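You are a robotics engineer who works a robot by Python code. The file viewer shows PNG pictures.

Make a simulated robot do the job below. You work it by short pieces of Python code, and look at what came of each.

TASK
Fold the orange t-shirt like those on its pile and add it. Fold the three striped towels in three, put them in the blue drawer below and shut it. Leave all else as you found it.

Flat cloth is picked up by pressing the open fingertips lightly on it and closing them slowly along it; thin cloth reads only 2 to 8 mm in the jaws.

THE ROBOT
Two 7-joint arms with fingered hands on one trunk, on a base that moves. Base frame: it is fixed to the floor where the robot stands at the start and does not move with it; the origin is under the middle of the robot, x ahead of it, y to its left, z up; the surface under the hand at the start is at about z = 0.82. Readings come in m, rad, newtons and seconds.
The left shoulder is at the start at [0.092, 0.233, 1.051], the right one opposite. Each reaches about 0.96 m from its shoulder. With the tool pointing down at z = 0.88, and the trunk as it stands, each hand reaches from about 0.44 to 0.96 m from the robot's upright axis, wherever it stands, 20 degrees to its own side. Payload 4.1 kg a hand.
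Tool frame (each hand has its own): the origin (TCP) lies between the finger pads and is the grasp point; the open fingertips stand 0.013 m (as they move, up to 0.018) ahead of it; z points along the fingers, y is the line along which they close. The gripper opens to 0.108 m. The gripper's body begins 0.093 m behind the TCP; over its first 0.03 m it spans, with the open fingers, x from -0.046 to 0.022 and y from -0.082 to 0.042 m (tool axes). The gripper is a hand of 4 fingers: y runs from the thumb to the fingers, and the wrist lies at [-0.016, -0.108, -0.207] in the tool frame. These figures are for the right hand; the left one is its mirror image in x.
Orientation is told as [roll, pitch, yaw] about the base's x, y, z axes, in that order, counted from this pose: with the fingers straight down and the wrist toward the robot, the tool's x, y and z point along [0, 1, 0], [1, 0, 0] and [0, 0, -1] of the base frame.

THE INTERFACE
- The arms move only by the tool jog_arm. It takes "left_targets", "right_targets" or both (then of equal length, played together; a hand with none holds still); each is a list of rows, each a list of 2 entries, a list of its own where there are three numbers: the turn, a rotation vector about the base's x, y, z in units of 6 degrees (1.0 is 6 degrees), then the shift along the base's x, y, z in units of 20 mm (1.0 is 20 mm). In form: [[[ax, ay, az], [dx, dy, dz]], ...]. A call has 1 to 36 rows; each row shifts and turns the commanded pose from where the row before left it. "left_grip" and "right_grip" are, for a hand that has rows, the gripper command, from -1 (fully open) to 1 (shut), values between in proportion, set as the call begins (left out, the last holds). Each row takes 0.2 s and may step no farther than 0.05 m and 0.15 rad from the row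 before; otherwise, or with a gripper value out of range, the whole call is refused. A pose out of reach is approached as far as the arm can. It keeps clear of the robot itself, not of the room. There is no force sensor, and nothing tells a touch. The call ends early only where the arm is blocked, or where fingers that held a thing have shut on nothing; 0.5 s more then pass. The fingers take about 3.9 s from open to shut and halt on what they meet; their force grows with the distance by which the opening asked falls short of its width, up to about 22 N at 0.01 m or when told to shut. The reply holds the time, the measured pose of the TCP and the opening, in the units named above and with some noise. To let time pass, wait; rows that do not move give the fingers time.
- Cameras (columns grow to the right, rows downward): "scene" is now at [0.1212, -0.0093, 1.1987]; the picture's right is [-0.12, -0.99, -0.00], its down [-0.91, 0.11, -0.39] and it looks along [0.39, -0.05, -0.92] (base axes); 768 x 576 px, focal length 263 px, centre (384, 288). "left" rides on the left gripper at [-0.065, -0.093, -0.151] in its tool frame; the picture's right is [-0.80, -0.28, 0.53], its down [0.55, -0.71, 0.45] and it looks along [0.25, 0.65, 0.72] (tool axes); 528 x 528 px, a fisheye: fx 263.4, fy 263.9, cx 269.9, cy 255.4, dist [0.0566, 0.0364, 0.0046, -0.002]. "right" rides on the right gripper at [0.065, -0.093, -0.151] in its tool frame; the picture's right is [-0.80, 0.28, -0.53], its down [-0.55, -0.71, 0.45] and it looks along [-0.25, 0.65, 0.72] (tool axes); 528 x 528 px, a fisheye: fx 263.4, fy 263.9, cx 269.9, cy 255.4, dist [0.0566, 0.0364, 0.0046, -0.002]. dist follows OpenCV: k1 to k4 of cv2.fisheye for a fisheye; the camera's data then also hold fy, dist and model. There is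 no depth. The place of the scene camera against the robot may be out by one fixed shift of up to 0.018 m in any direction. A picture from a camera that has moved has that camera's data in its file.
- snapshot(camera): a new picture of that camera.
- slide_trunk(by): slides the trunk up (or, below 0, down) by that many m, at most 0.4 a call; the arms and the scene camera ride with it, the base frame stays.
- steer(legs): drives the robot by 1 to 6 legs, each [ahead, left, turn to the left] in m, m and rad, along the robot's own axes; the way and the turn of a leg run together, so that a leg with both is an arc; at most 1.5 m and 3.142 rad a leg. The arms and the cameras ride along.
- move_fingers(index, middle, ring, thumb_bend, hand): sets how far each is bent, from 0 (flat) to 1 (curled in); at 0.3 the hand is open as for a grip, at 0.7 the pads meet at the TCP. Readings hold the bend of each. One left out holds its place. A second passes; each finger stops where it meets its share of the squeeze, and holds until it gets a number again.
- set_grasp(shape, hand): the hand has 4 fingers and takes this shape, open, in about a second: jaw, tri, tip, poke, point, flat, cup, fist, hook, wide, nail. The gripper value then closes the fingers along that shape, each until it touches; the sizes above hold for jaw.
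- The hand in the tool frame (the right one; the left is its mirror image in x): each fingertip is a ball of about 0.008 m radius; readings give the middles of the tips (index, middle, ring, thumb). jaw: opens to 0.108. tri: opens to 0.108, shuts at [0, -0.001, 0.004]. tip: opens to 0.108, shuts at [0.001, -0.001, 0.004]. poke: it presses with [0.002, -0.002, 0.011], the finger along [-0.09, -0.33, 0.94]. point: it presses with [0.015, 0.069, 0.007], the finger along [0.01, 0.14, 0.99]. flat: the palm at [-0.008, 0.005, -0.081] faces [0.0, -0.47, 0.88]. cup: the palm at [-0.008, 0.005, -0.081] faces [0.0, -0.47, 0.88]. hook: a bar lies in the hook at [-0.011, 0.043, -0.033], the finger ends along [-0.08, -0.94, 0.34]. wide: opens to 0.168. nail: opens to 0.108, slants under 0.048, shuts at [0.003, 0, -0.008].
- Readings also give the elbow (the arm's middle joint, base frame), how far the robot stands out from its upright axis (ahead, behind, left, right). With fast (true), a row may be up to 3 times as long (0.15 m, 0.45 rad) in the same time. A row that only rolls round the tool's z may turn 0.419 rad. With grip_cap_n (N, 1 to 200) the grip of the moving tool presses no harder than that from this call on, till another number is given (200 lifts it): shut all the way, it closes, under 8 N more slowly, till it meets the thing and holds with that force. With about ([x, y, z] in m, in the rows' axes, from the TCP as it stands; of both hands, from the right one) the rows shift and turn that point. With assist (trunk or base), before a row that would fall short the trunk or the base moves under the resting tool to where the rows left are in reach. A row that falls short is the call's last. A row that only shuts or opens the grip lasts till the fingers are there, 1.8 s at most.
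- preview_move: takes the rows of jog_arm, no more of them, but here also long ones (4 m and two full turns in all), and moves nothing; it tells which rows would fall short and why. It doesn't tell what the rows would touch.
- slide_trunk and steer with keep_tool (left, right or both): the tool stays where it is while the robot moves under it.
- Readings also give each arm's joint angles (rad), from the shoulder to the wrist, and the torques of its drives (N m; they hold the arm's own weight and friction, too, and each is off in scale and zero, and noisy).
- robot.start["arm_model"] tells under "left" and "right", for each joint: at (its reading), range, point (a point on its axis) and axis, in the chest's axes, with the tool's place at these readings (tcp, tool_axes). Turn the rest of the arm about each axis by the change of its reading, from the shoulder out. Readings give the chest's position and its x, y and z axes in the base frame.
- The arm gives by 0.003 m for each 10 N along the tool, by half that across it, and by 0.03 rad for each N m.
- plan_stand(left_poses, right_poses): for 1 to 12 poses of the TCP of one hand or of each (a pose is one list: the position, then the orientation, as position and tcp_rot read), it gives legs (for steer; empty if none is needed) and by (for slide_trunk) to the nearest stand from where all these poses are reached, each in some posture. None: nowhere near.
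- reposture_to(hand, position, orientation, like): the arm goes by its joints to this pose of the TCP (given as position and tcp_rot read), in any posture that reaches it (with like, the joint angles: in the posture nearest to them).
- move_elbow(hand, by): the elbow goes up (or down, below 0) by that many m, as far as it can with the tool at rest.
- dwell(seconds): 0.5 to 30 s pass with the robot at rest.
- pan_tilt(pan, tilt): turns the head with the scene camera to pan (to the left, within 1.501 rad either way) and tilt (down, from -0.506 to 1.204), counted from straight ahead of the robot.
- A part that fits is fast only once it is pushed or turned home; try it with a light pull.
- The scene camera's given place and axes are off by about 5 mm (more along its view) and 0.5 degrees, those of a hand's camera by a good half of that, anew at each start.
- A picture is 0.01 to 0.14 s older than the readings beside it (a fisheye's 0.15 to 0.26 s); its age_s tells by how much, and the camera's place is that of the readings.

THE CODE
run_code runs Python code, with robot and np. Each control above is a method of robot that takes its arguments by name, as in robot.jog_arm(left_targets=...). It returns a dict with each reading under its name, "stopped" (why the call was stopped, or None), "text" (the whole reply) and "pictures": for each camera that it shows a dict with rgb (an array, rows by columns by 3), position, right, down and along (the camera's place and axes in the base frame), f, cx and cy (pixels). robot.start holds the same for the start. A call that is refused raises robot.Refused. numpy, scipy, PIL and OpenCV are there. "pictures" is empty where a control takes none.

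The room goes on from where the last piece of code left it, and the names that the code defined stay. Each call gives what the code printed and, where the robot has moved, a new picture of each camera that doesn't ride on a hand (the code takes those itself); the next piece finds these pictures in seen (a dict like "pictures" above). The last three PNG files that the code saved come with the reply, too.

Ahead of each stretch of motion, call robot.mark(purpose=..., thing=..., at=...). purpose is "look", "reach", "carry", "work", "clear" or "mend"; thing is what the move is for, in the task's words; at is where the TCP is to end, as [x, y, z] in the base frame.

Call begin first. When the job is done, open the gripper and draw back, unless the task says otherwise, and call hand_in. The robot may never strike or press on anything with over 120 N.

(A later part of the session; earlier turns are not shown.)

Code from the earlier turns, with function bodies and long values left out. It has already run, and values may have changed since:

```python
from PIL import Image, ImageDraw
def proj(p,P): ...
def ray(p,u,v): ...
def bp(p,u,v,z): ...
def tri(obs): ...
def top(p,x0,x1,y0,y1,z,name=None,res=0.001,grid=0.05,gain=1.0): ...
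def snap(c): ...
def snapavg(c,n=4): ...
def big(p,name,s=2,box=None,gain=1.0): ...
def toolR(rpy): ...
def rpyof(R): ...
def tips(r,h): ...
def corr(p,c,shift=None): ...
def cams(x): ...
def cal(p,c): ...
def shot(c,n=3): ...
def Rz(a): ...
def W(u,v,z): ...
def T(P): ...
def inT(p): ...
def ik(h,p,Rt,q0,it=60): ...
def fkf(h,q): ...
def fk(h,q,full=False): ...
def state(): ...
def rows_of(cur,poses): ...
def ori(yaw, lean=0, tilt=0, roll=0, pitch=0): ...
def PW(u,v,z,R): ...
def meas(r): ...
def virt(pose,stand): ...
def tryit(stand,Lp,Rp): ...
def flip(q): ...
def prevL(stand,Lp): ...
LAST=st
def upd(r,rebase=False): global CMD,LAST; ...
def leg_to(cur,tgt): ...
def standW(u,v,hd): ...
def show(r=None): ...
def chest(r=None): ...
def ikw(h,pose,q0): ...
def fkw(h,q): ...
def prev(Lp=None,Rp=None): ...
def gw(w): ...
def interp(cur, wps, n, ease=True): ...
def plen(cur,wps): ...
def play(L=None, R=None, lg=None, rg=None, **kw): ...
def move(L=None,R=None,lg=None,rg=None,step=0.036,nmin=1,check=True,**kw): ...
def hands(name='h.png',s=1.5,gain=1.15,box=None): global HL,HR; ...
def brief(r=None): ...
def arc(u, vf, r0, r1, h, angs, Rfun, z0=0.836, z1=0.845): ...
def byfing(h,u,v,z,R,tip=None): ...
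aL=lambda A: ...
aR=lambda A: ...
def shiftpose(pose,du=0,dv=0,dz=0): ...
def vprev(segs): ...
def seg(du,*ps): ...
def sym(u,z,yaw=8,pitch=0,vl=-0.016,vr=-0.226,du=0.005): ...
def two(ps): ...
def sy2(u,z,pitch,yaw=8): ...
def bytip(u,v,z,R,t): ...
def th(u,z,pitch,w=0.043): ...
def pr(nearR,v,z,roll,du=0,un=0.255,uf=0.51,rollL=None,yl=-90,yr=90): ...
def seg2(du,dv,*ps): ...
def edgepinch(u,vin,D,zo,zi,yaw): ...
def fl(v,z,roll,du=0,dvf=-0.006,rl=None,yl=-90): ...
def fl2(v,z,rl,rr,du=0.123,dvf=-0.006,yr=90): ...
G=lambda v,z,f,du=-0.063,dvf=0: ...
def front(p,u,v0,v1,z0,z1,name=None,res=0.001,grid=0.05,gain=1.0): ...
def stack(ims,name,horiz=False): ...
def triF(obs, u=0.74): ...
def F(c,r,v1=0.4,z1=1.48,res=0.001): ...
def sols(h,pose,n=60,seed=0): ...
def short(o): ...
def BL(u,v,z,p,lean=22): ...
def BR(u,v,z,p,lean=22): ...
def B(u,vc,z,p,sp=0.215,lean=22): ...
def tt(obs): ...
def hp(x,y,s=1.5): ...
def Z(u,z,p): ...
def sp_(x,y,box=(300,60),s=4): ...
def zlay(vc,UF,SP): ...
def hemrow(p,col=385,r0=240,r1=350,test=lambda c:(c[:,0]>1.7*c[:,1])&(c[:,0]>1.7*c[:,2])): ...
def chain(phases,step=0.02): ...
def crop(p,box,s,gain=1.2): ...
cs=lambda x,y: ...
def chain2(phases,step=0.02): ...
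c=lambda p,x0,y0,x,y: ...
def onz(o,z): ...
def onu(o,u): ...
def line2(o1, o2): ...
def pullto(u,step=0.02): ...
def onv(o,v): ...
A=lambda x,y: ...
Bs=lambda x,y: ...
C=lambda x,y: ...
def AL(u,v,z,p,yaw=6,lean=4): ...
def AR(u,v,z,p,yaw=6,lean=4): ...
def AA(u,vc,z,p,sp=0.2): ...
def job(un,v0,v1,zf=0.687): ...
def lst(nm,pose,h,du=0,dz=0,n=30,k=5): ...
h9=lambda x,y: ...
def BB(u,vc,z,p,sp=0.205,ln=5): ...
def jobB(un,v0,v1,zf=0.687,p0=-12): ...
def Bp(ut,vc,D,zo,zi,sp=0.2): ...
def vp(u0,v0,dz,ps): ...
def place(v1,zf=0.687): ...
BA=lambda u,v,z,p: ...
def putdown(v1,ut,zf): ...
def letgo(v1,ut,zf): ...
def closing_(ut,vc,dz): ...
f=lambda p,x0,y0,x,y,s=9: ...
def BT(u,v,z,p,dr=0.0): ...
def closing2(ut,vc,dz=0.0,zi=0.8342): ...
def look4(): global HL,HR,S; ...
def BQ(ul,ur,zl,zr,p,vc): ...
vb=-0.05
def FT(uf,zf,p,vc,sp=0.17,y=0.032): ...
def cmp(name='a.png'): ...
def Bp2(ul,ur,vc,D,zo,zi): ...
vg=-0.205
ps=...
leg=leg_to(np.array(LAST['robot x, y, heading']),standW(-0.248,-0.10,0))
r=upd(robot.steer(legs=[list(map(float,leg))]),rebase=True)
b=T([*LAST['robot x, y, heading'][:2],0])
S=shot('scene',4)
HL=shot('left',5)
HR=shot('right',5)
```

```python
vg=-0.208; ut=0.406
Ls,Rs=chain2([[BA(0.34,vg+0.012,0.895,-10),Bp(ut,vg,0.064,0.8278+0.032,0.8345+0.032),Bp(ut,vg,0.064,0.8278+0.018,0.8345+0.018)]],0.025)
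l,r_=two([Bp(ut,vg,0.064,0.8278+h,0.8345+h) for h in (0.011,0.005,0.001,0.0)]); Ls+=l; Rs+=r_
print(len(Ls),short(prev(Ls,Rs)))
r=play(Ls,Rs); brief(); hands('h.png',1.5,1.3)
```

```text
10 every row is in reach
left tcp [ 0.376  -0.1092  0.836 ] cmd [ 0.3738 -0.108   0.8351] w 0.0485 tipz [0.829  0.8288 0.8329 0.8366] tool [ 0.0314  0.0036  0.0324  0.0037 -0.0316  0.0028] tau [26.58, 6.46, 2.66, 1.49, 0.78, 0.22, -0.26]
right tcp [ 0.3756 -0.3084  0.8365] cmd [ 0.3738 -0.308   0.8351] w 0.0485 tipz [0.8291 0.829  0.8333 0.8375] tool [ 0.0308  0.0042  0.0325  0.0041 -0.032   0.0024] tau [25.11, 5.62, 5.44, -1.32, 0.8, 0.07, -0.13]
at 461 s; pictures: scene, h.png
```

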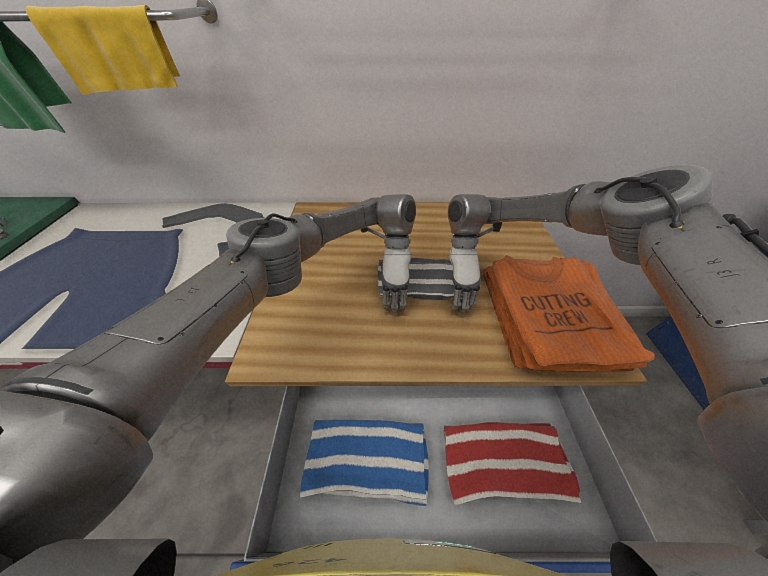

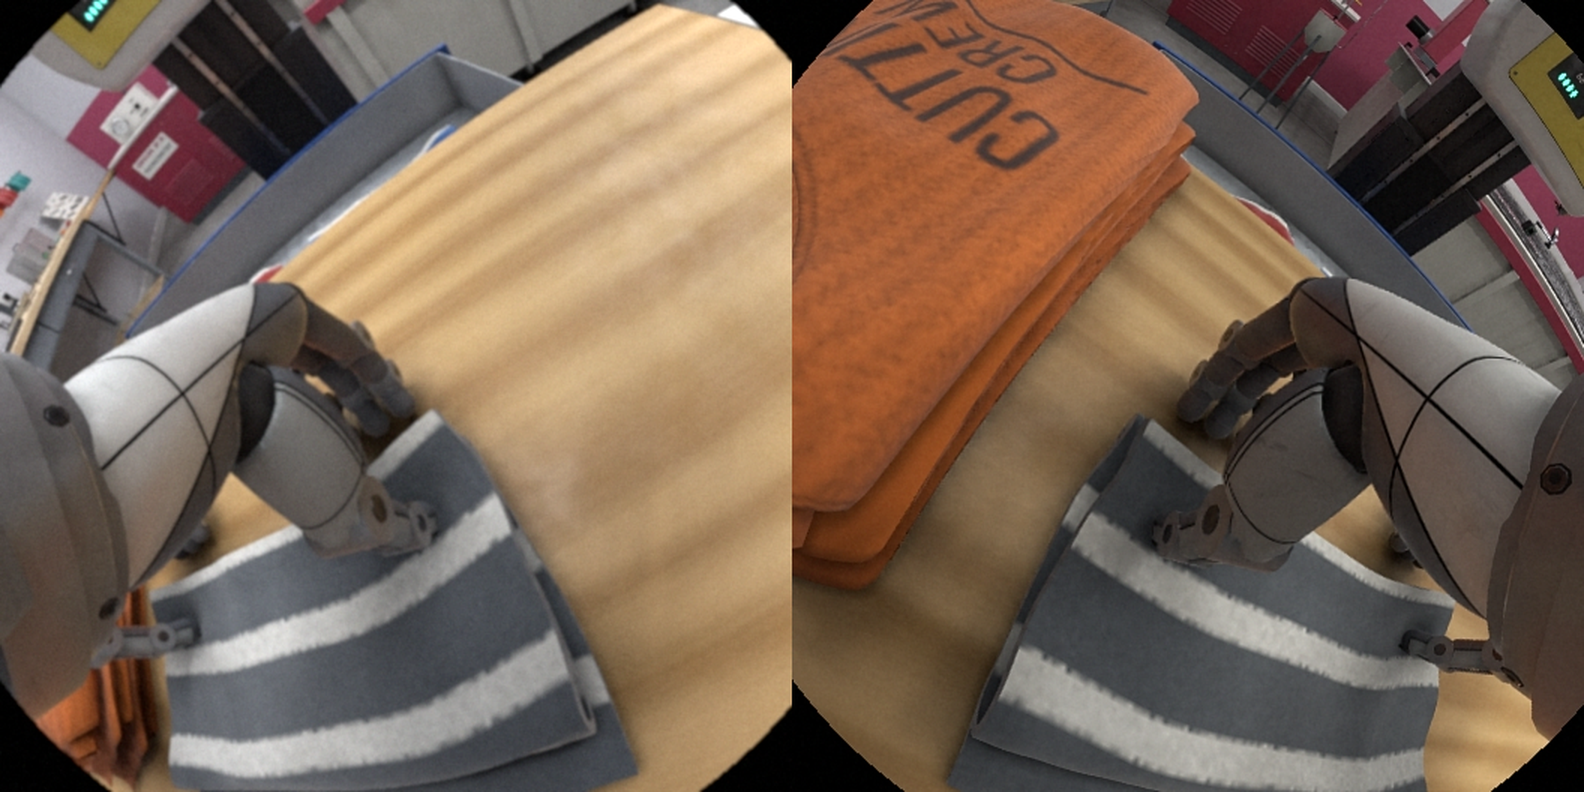

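```python
Ls,Rs=two(closing2(ut,vg)); r=play(Ls,Rs,1,1); brief()
robot.mark(purpose='carry',thing='grey striped towel',at=list(W(-0.04,-0.265,0.735)))
Ls,Rs=chain2([[BA(0.392,vg,0.846,-14),BA(0.388,vg,0.866,-24),BA(0.392,vg,0.892,-32)]],0.018)
print(len(Ls),short(prev(Ls,Rs)))
r=play(Ls,Rs); brief(); hands('h.png',1.5,1.4); S=shot('scene',3); crop(S,(350,240,510,340),8,1.4).save('a.png')
```

```text
left tcp [ 0.3957 -0.1092  0.8355] cmd [ 0.3938 -0.108   0.8347] w 0.0 tipz [0.8288 0.8291 0.8359 0.8364] tool [ 0.0074  0.0048  0.0035  0.0056 -0.0178  0.0044] tau [26.03, 10.13, 2.63, 1.19, 0.21, 0.3, -0.22]
right tcp [ 0.395  -0.3075  0.8357] cmd [ 0.3938 -0.308   0.8347] w 0.0024 tipz [0.8286 0.8297 0.8348 0.8373] tool [ 0.0079  0.005   0.005   0.0048 -0.0196  0.0042] tau [26.69, 9.66, 5.81, -1.43, 0.28, 0.31, 0.09]
7 every row is in reach
left tcp [ 0.3941 -0.1087  0.8915] cmd [ 0.392 -0.108  0.892] w 0.0 tipz [0.886  0.8866 0.892  0.8954] tool [ 0.0026  0.0048  0.0019  0.0046 -0.0136  0.0038] tau [27.26, 9.55, 5.17, 0.63, 0.69, 0.83, -0.19]
right tcp [ 0.394  -0.308   0.8913] cmd [ 0.392 -0.308  0.892] w 0.0 tipz [0.8858 0.884  0.8903 0.8954] tool [ 0.0021  0.0051  0.0043  0.0059 -0.015   0.0044] tau [26.47, 7.97, 7.86, -1.78, 0.71, 0.72, 0.01]
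at 466 s; pictures: scene, h.png, a.png
```

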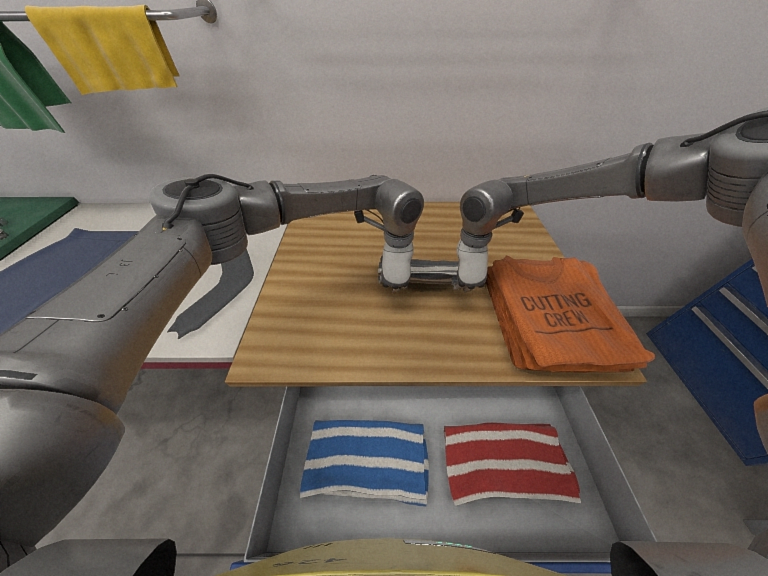

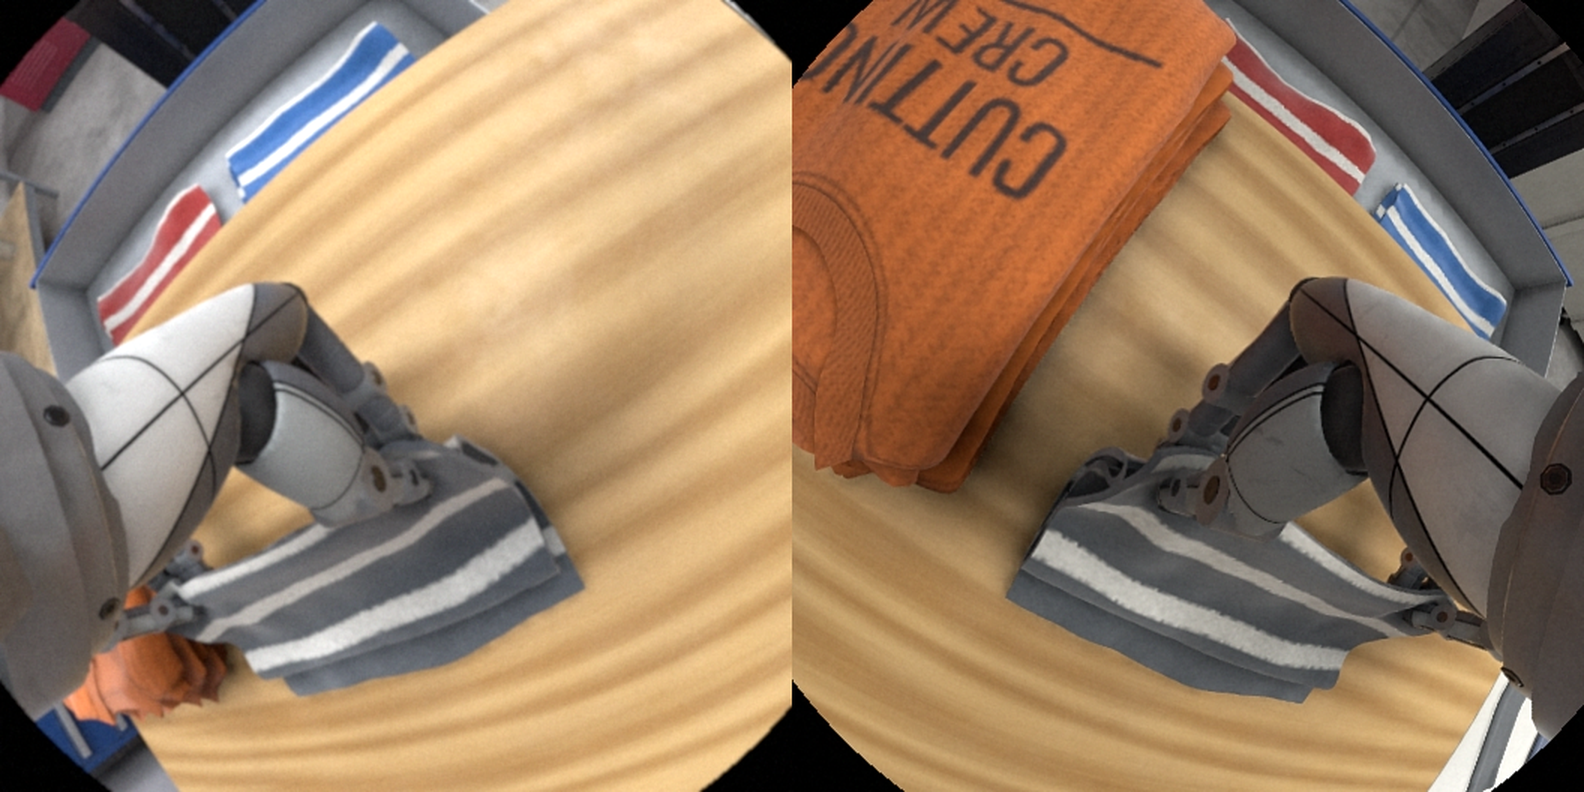

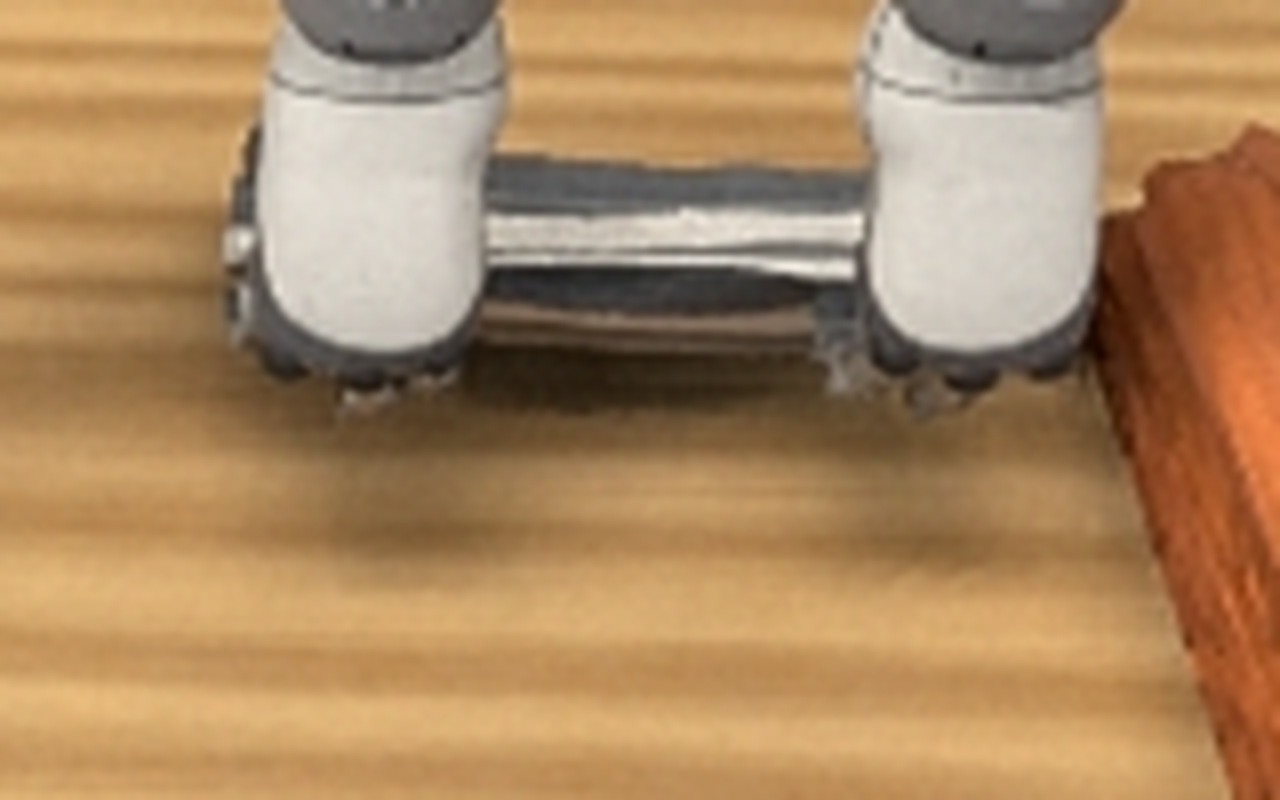

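```python
robot.mark(purpose='carry',thing='grey striped towel',at=list(W(-0.035,vb+0.1,0.738)))
Ls,Rs=chain2([[BA(0.41,vg,0.93,-40),BA(0.42,vg,0.97,-46),BA(0.405,vg+0.01,0.997,-48),BA(0.36,vg+0.06,1.003,-48),BA(0.30,vb-0.02,1.003,-48),BA(0.275,vb,1.0,-48)]],0.022)
print(len(Ls),short(prev(Ls,Rs)))
r=play(Ls,Rs); brief(); hands('h.png',1.5,1.4); S=shot('scene',3); crop(S,(290,240,470,360),7,1.4).save('a.png')
```

```text
15 every row is in reach
left tcp [0.2778 0.0511 0.9991] cmd [0.275 0.05  1.   ] w 0.0 tipz [0.9939 0.9946 0.9994 1.0066] tool [ 0.0026  0.0048  0.0019  0.0046 -0.0136  0.0038] tau [20.82, 8.07, 4.13, 0.36, 0.56, 0.79, -0.16]
right tcp [ 0.2769 -0.1485  0.999 ] cmd [ 0.275 -0.15   1.   ] w 0.0 tipz [0.9961 0.9938 0.9979 1.0079] tool [ 0.0002  0.0041  0.0024  0.0051 -0.0156  0.004 ] tau [22.03, 8.14, 7.3, -1.69, 0.67, 0.84, 0.08]
at 471 s; pictures: scene, h.png, a.png
```

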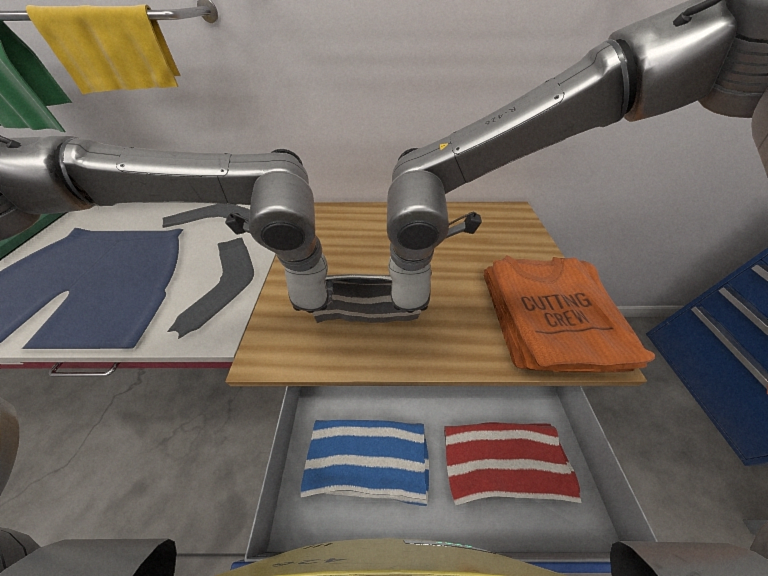

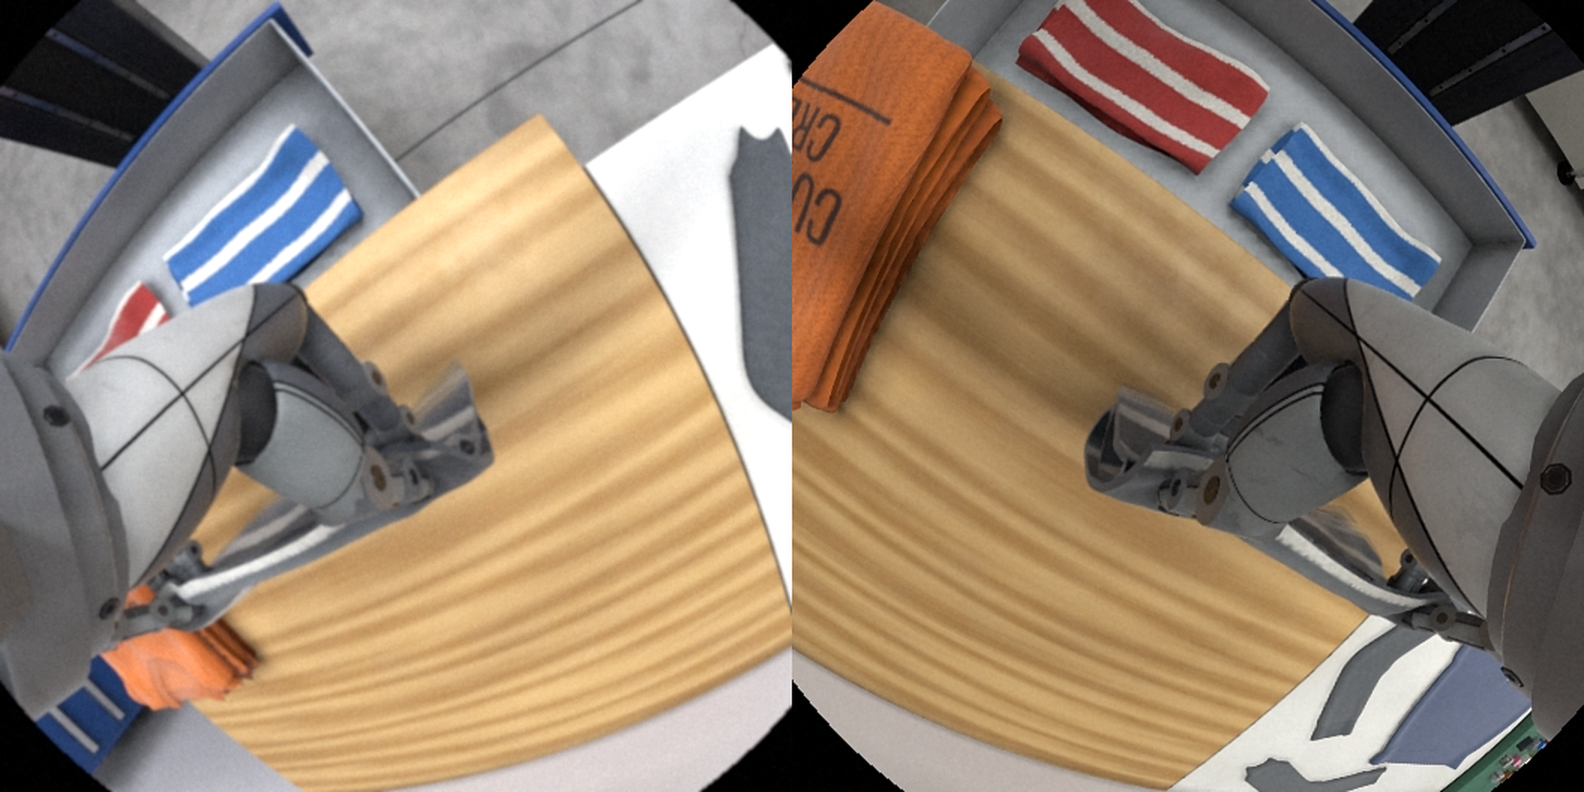

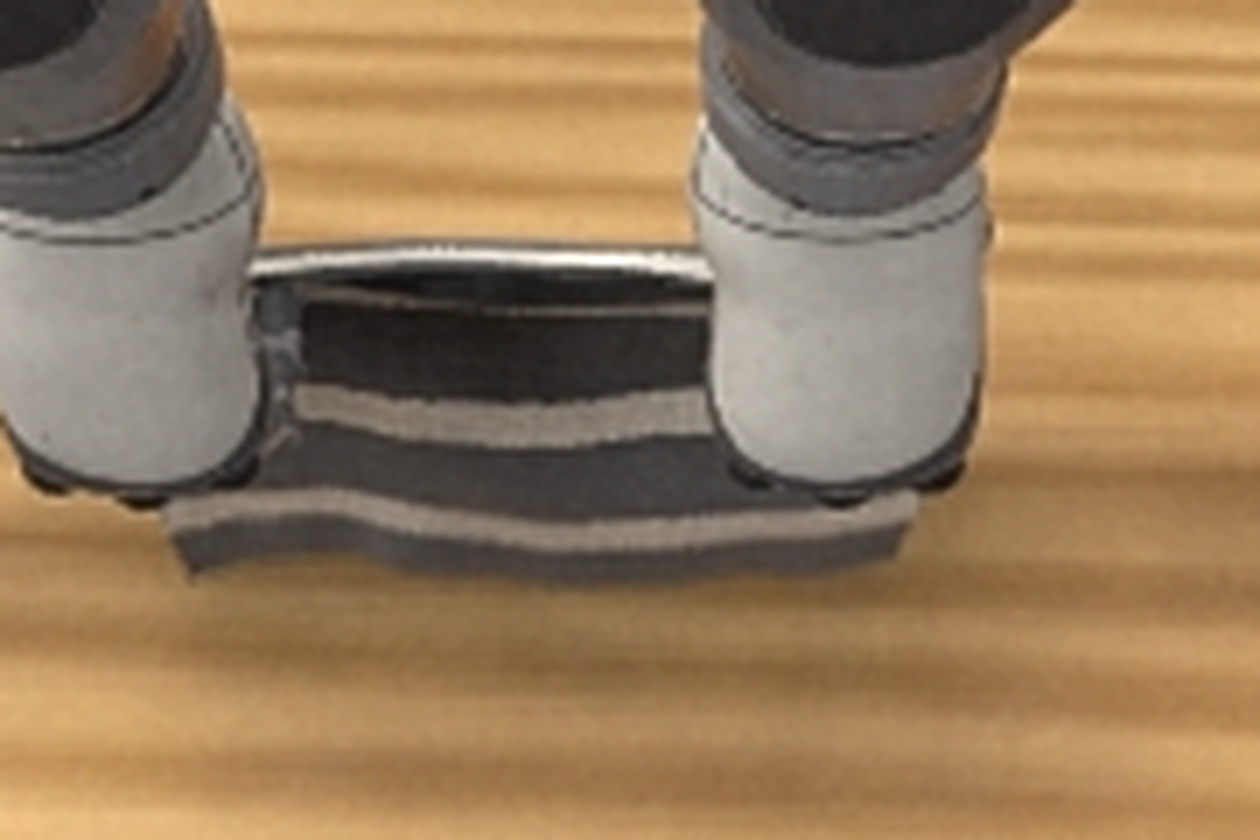

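```python
leg=leg_to(np.array(LAST['robot x, y, heading']),standW(-0.435,-0.096,0)); print(leg)
r=upd(robot.steer(legs=[list(map(float,leg))]),rebase=True); print(r['stopped']); brief()
b=T([*LAST['robot x, y, heading'][:2],0]); print(b,LAST['robot x, y, heading'])
Ls,Rs=chain2([[BA(0.088,vb,0.95,-48),BA(0.098,vb,0.895,-48)]],0.018)
print(len(Ls),short(prev(Ls,Rs)))
r=play(Ls,Rs); brief(); hands('h.png',1.5,1.4)
HL=shot('left',5);HR=shot('right',5)
stack([stack([crop(HL,(260,220,350,310),8,1.8),crop(HR,(310,300,400,390),8,2.4)],'x.png',True) or Image.open('x.png').copy(),
       stack([crop(HR,(195,220,285,310),8,2.4),crop(HL,(125,300,215,390),8,1.8)],'x.png',True) or Image.open('x.png').copy()],'a.png')
```

```text
[-0.1899915673503365, -0.0006328859254838568, 0.0022969374434498313]
None
left tcp [0.0878 0.0517 0.9988] cmd [0.0878 0.0517 0.9988] w 0.0 tipz [0.9936 0.9943 0.9991 1.0063] tool [ 0.0026  0.0048  0.0019  0.0046 -0.0136  0.0038] tau [20.46, 8.52, 4.24, 0.51, 0.55, 0.68, -0.14]
right tcp [ 0.0882 -0.1483  0.9989] cmd [ 0.0882 -0.1483  0.9989] w 0.0 tipz [0.996  0.9937 0.9978 1.0078] tool [ 0.0002  0.0041  0.0024  0.0051 -0.0156  0.004 ] tau [22.72, 6.84, 7.19, -1.82, 0.73, 0.87, 0.01]
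[-0.4321 -0.0993  0.    ] [-0.4092, -0.1707, 0.166]
6 every row is in reach
left tcp [0.0978 0.0497 0.8951] cmd [0.098 0.05  0.895] w 0.0 tipz [0.8899 0.8906 0.8953 0.9026] tool [ 0.0026  0.0048  0.0019  0.0046 -0.0136  0.0038] tau [22.11, 10.21, 4.57, 1.83, 0.45, 0.52, -0.2]
right tcp [ 0.0975 -0.1494  0.8945] cmd [ 0.098 -0.15   0.895] w 0.0 tipz [0.8916 0.8893 0.8934 0.9033] tool [ 0.0002  0.0041  0.0024  0.0051 -0.0156  0.004 ] tau [24.21, 7.7, 6.84, -0.11, 0.56, 0.56, 0.16]
at 477 s; pictures: scene, h.png, x.png, a.png
```

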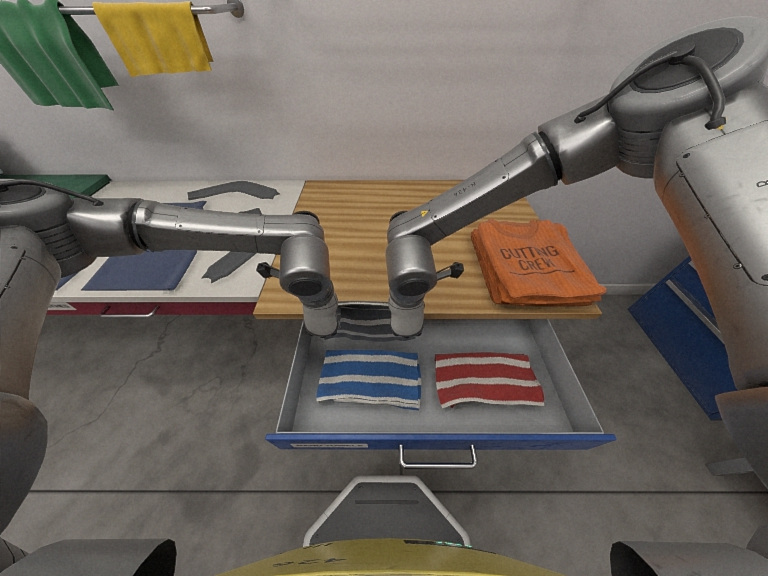

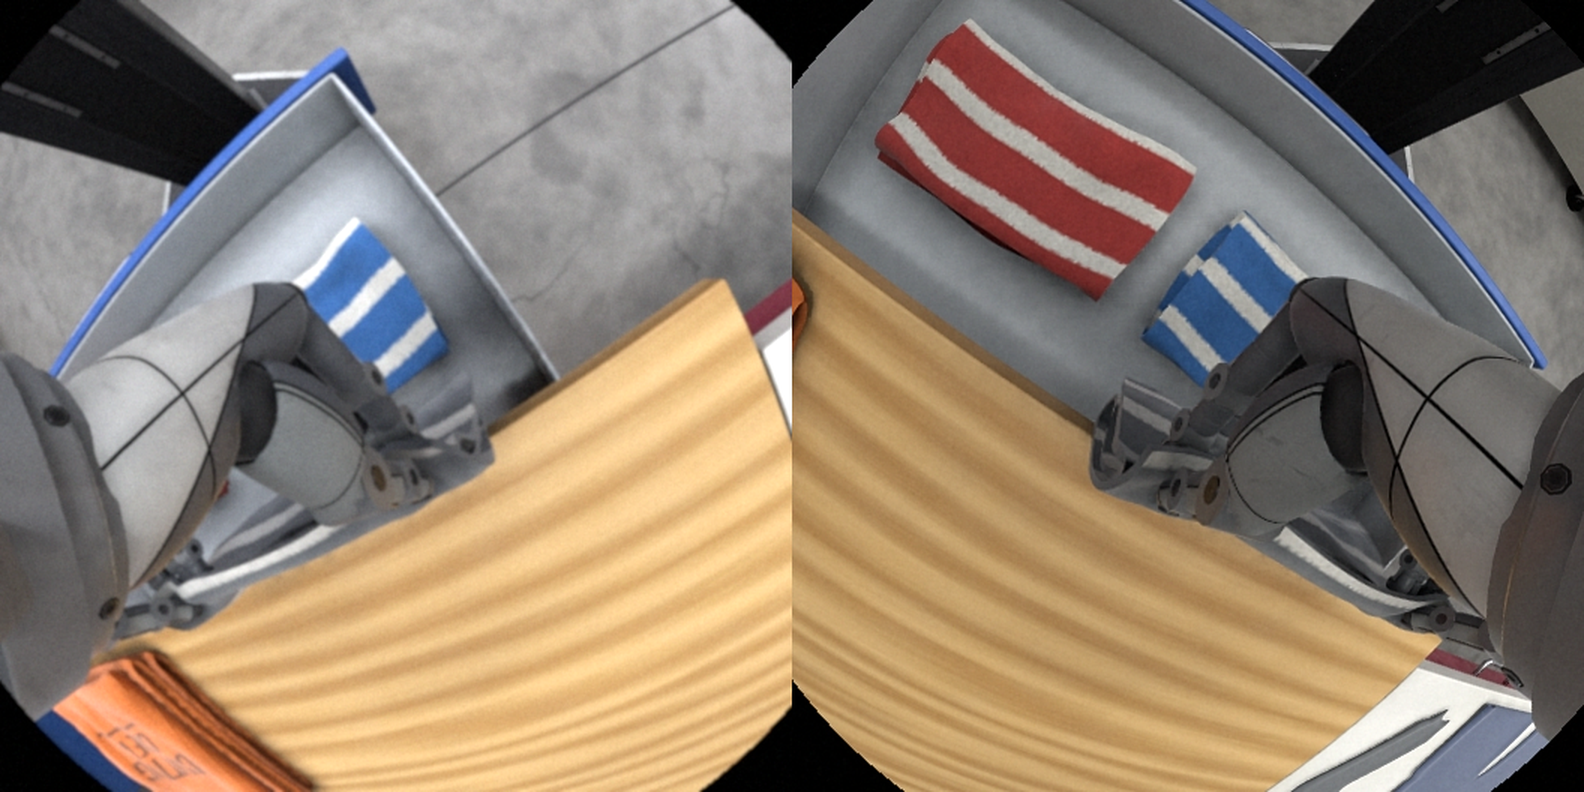

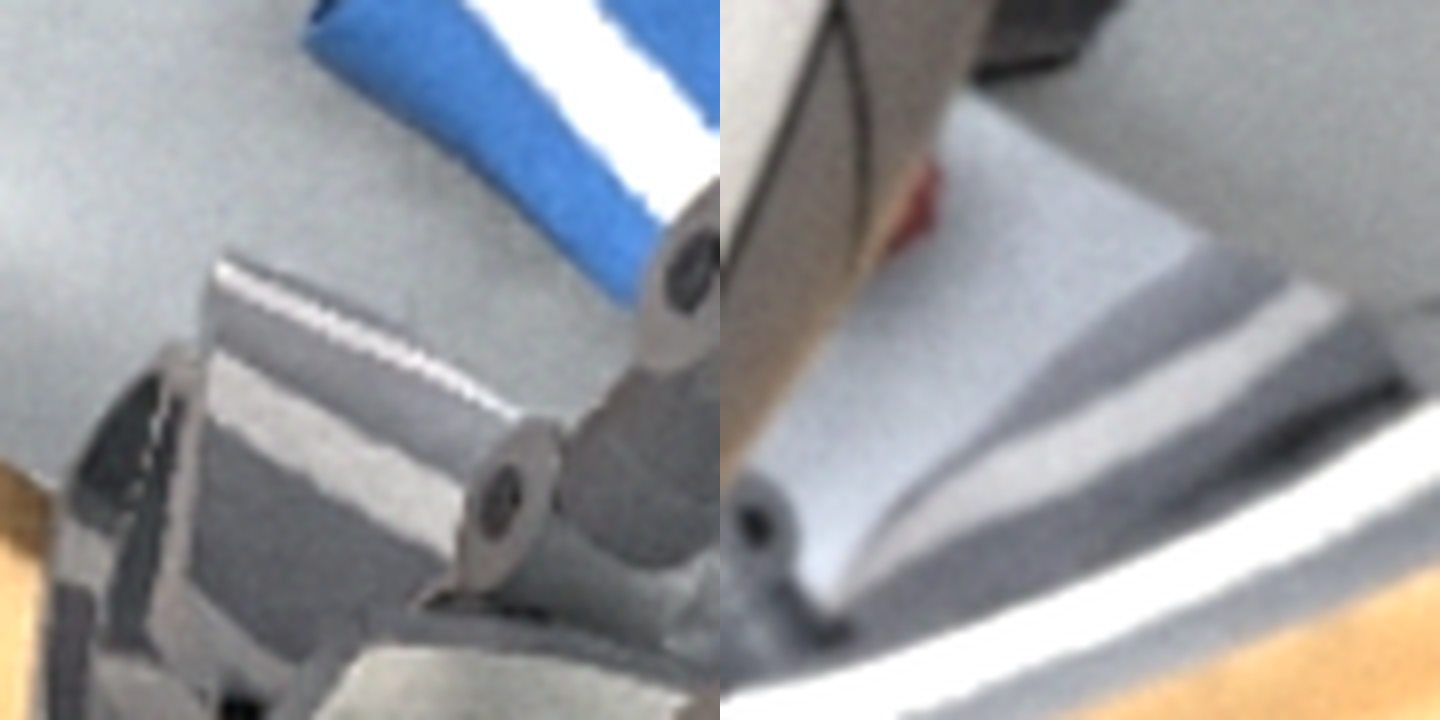

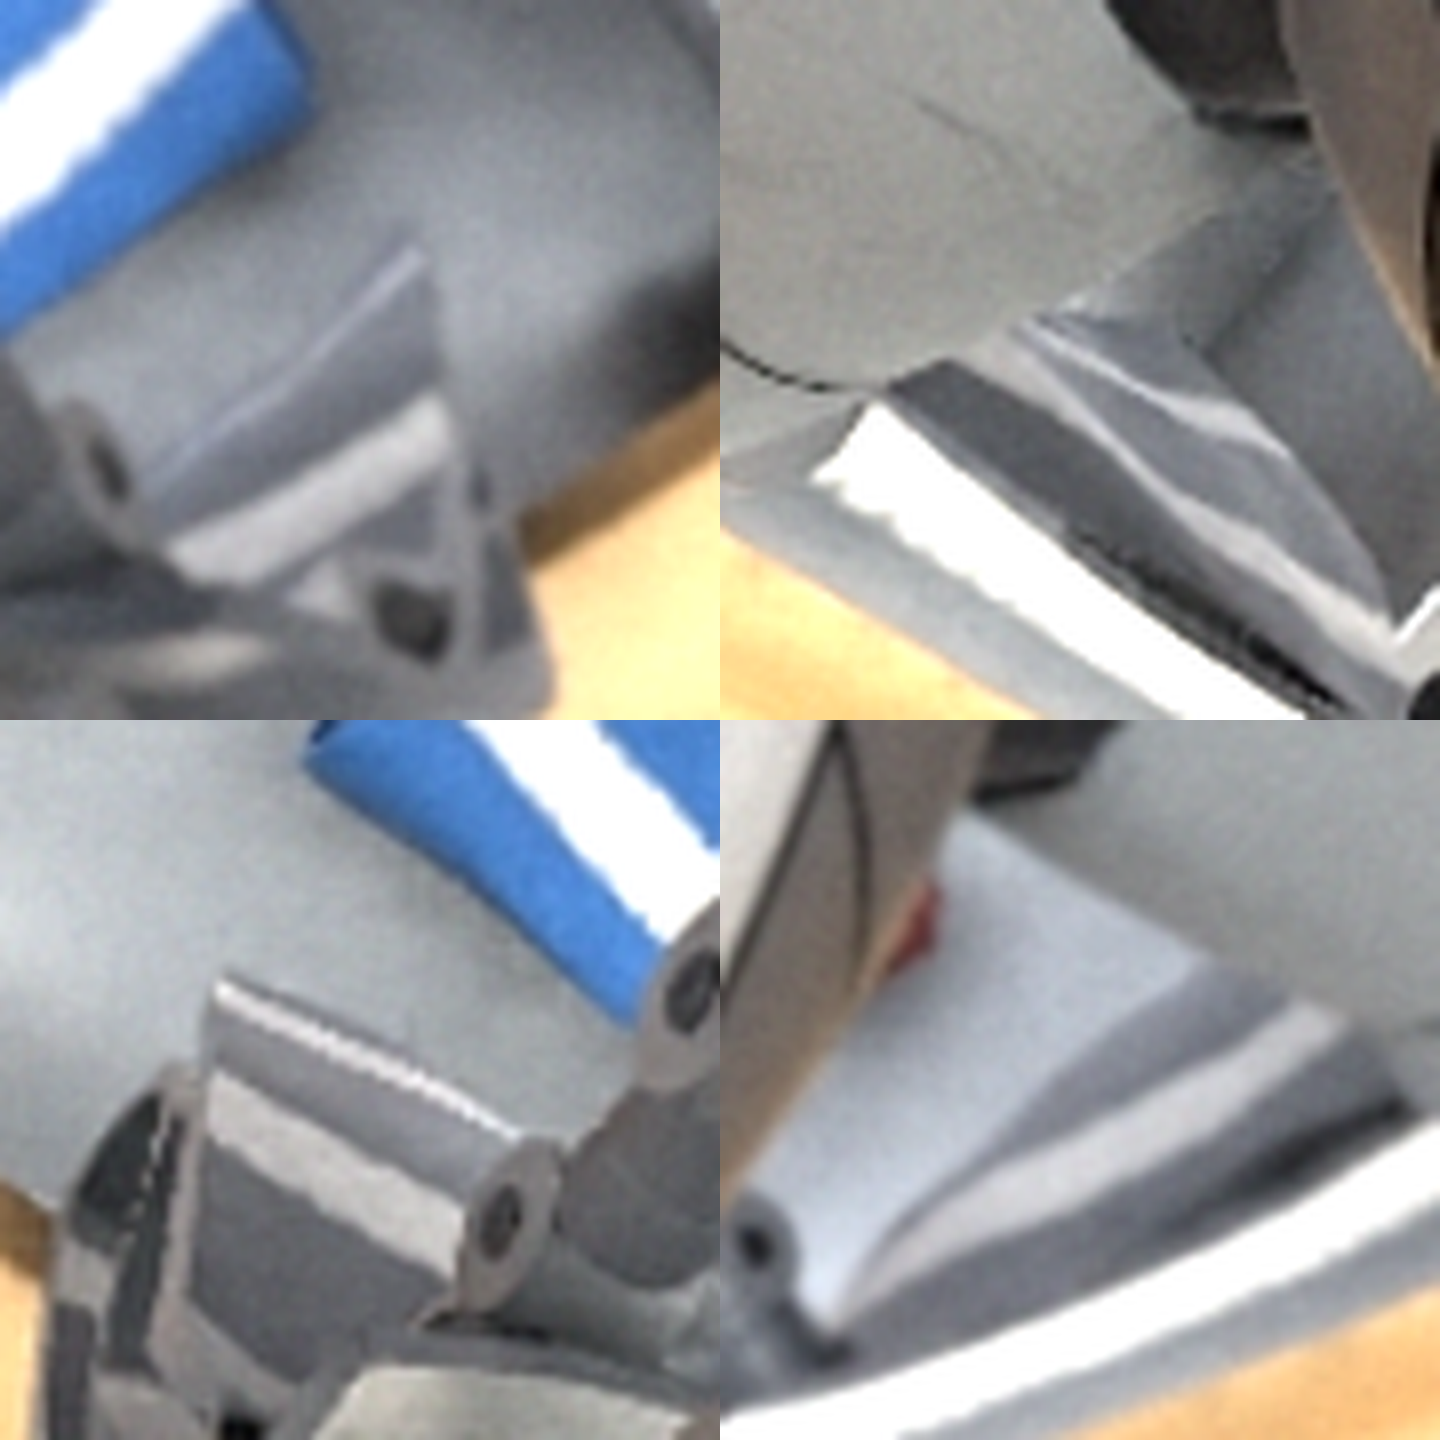

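```python
print('L corner',tt([f(HL,260,220,397,222,8),f(HR,310,300,1155-720,316,8)]))
print('L stripe',tt([f(HL,260,220,415,250,8),f(HR,310,300,1255-720,425,8)]))
print('R corner',tt([f(HR,195,220,225,250,8),f(HL,125,300,1205-720,235,8)]))
S=shot('scene',6); crop(S,(300,295,440,365),11,1.9).save('b.png')
print('blue far L',onz(f(HL,260,220,313,95,8),0.70),'R',onz(f(HR,195,220,305,42,8),0.692))
print('blue near', onz(hp(356,218),0.715),onz(hp(1244,211),0.705))
for z in (0.72,0.74,0.76): print(z,onz(f(HL,260,220,397,222,8),z),onz(f(HR,195,220,225,250,8),z))
```

```text
L corner (array([0.1027, 0.0802, 0.7293]), [[0.2, 0.3], [0.2, -0.2]])
L stripe (array([0.1025, 0.0841, 0.7662]), [[0.6, 1.0], [0.5, -0.7]])
R corner (array([ 0.1104, -0.1762,  0.6988]), [[1.8, -2.4], [1.2, 2.1]])
blue far L [0.08   0.0778 0.7   ] R [ 0.0777 -0.1851  0.692 ]
blue near [-0.0648  0.0809  0.715 ] [-0.0702 -0.1791  0.705 ]
0.72 [0.1037 0.0792 0.72  ] [ 0.1105 -0.1783  0.72  ]
0.74 [0.1005 0.0814 0.74  ] [ 0.1067 -0.1803  0.74  ]
0.76 [0.0973 0.0837 0.76  ] [ 0.1029 -0.1822  0.76  ]
at 477 s; pictures: b.png
```

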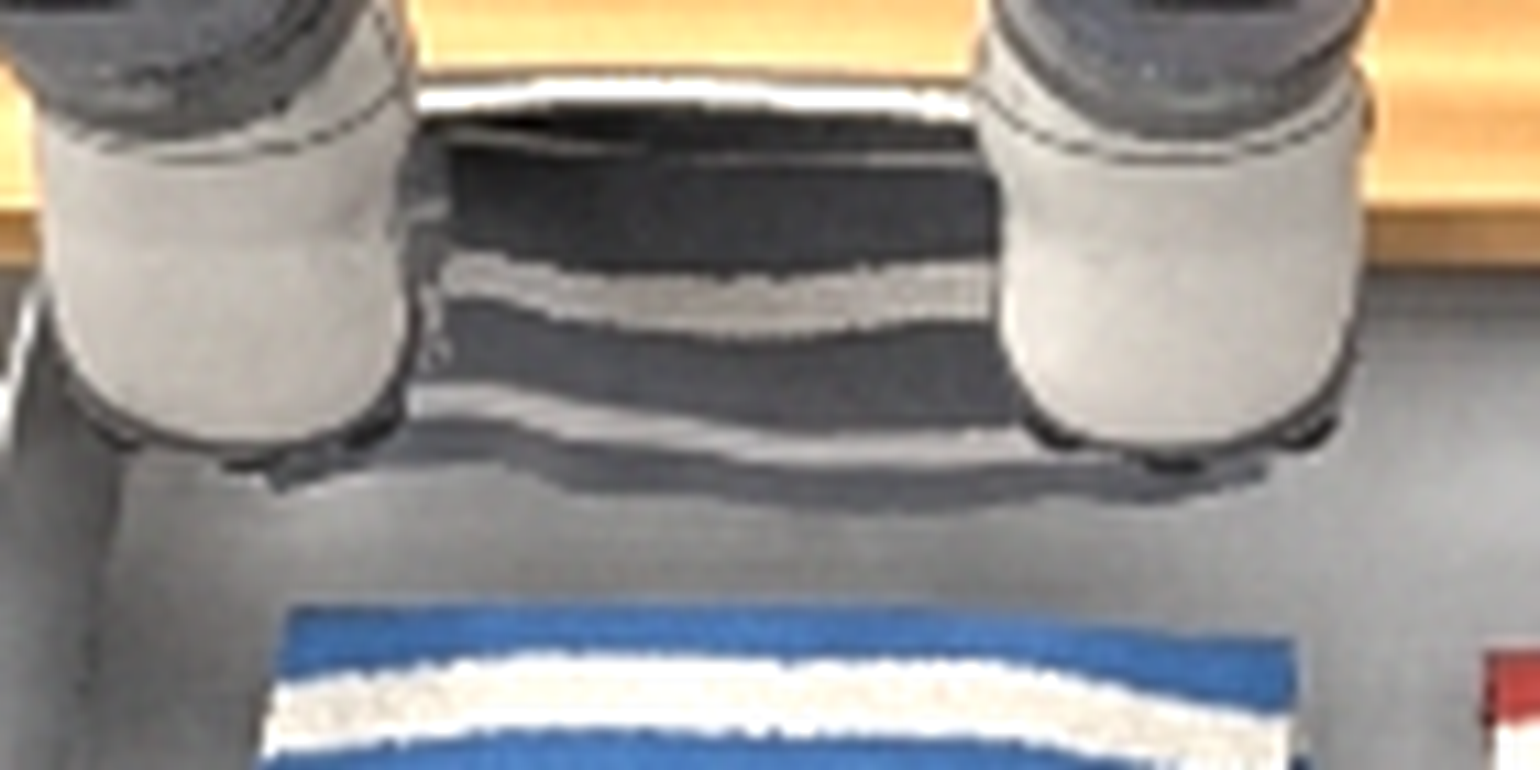

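```python
print(onu(f(S,300,295,277,492,11),0.1027),onu(f(S,300,295,1262,482,11),0.109),onu(f(S,300,295,860,512,11),0.10))
print(tt([f(HL,260,220,397,222,8),f(S,300,295,277,492,11)]),tt([f(HR,195,220,225,250,8),f(S,300,295,1262,482,11)]))
```

```text
[0.1027 0.0786 0.7487] [ 0.109  -0.1777  0.7426] [ 0.1    -0.0724  0.743 ]
(array([0.1009, 0.0805, 0.7485]), [[-0.5, 2.0], [-0.7, 0.6]]) (array([ 0.1069, -0.179 ,  0.7443]), [[0.7, 1.4], [0.6, 0.3]])
at 477 s; pictures: none, as the robot has not moved
```

```python
Ls,Rs=chain2([[BA(0.10,vb,0.873,-48)],[BA(0.078,vb,0.866,-48),BA(0.052,vb,0.854,-48),BA(0.034,vb,0.846,-48)]],0.009)
print(len(Ls),short(prev(Ls,Rs)))
r=play(Ls,Rs); brief(); look4(); crop(S,(300,320,440,420),9,1.6).save('b.png')
```

```text
12 every row is in reach
left tcp [0.0336 0.0501 0.8464] cmd [0.034 0.05  0.846] w 0.0 tipz [0.8412 0.8419 0.8467 0.8539] tool [ 0.0026  0.0048  0.0019  0.0046 -0.0136  0.0038] tau [20.2, 10.03, 3.39, 2.25, 0.6, 0.74, -0.19]
right tcp [ 0.0332 -0.1497  0.8458] cmd [ 0.034 -0.15   0.846] w 0.0 tipz [0.8429 0.8406 0.8447 0.8547] tool [ 0.0002  0.0041  0.0024  0.0051 -0.0156  0.004 ] tau [23.19, 7.06, 5.58, 1.19, 0.83, 0.8, 0.1]
at 481 s; pictures: scene, a.png, b.png
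```

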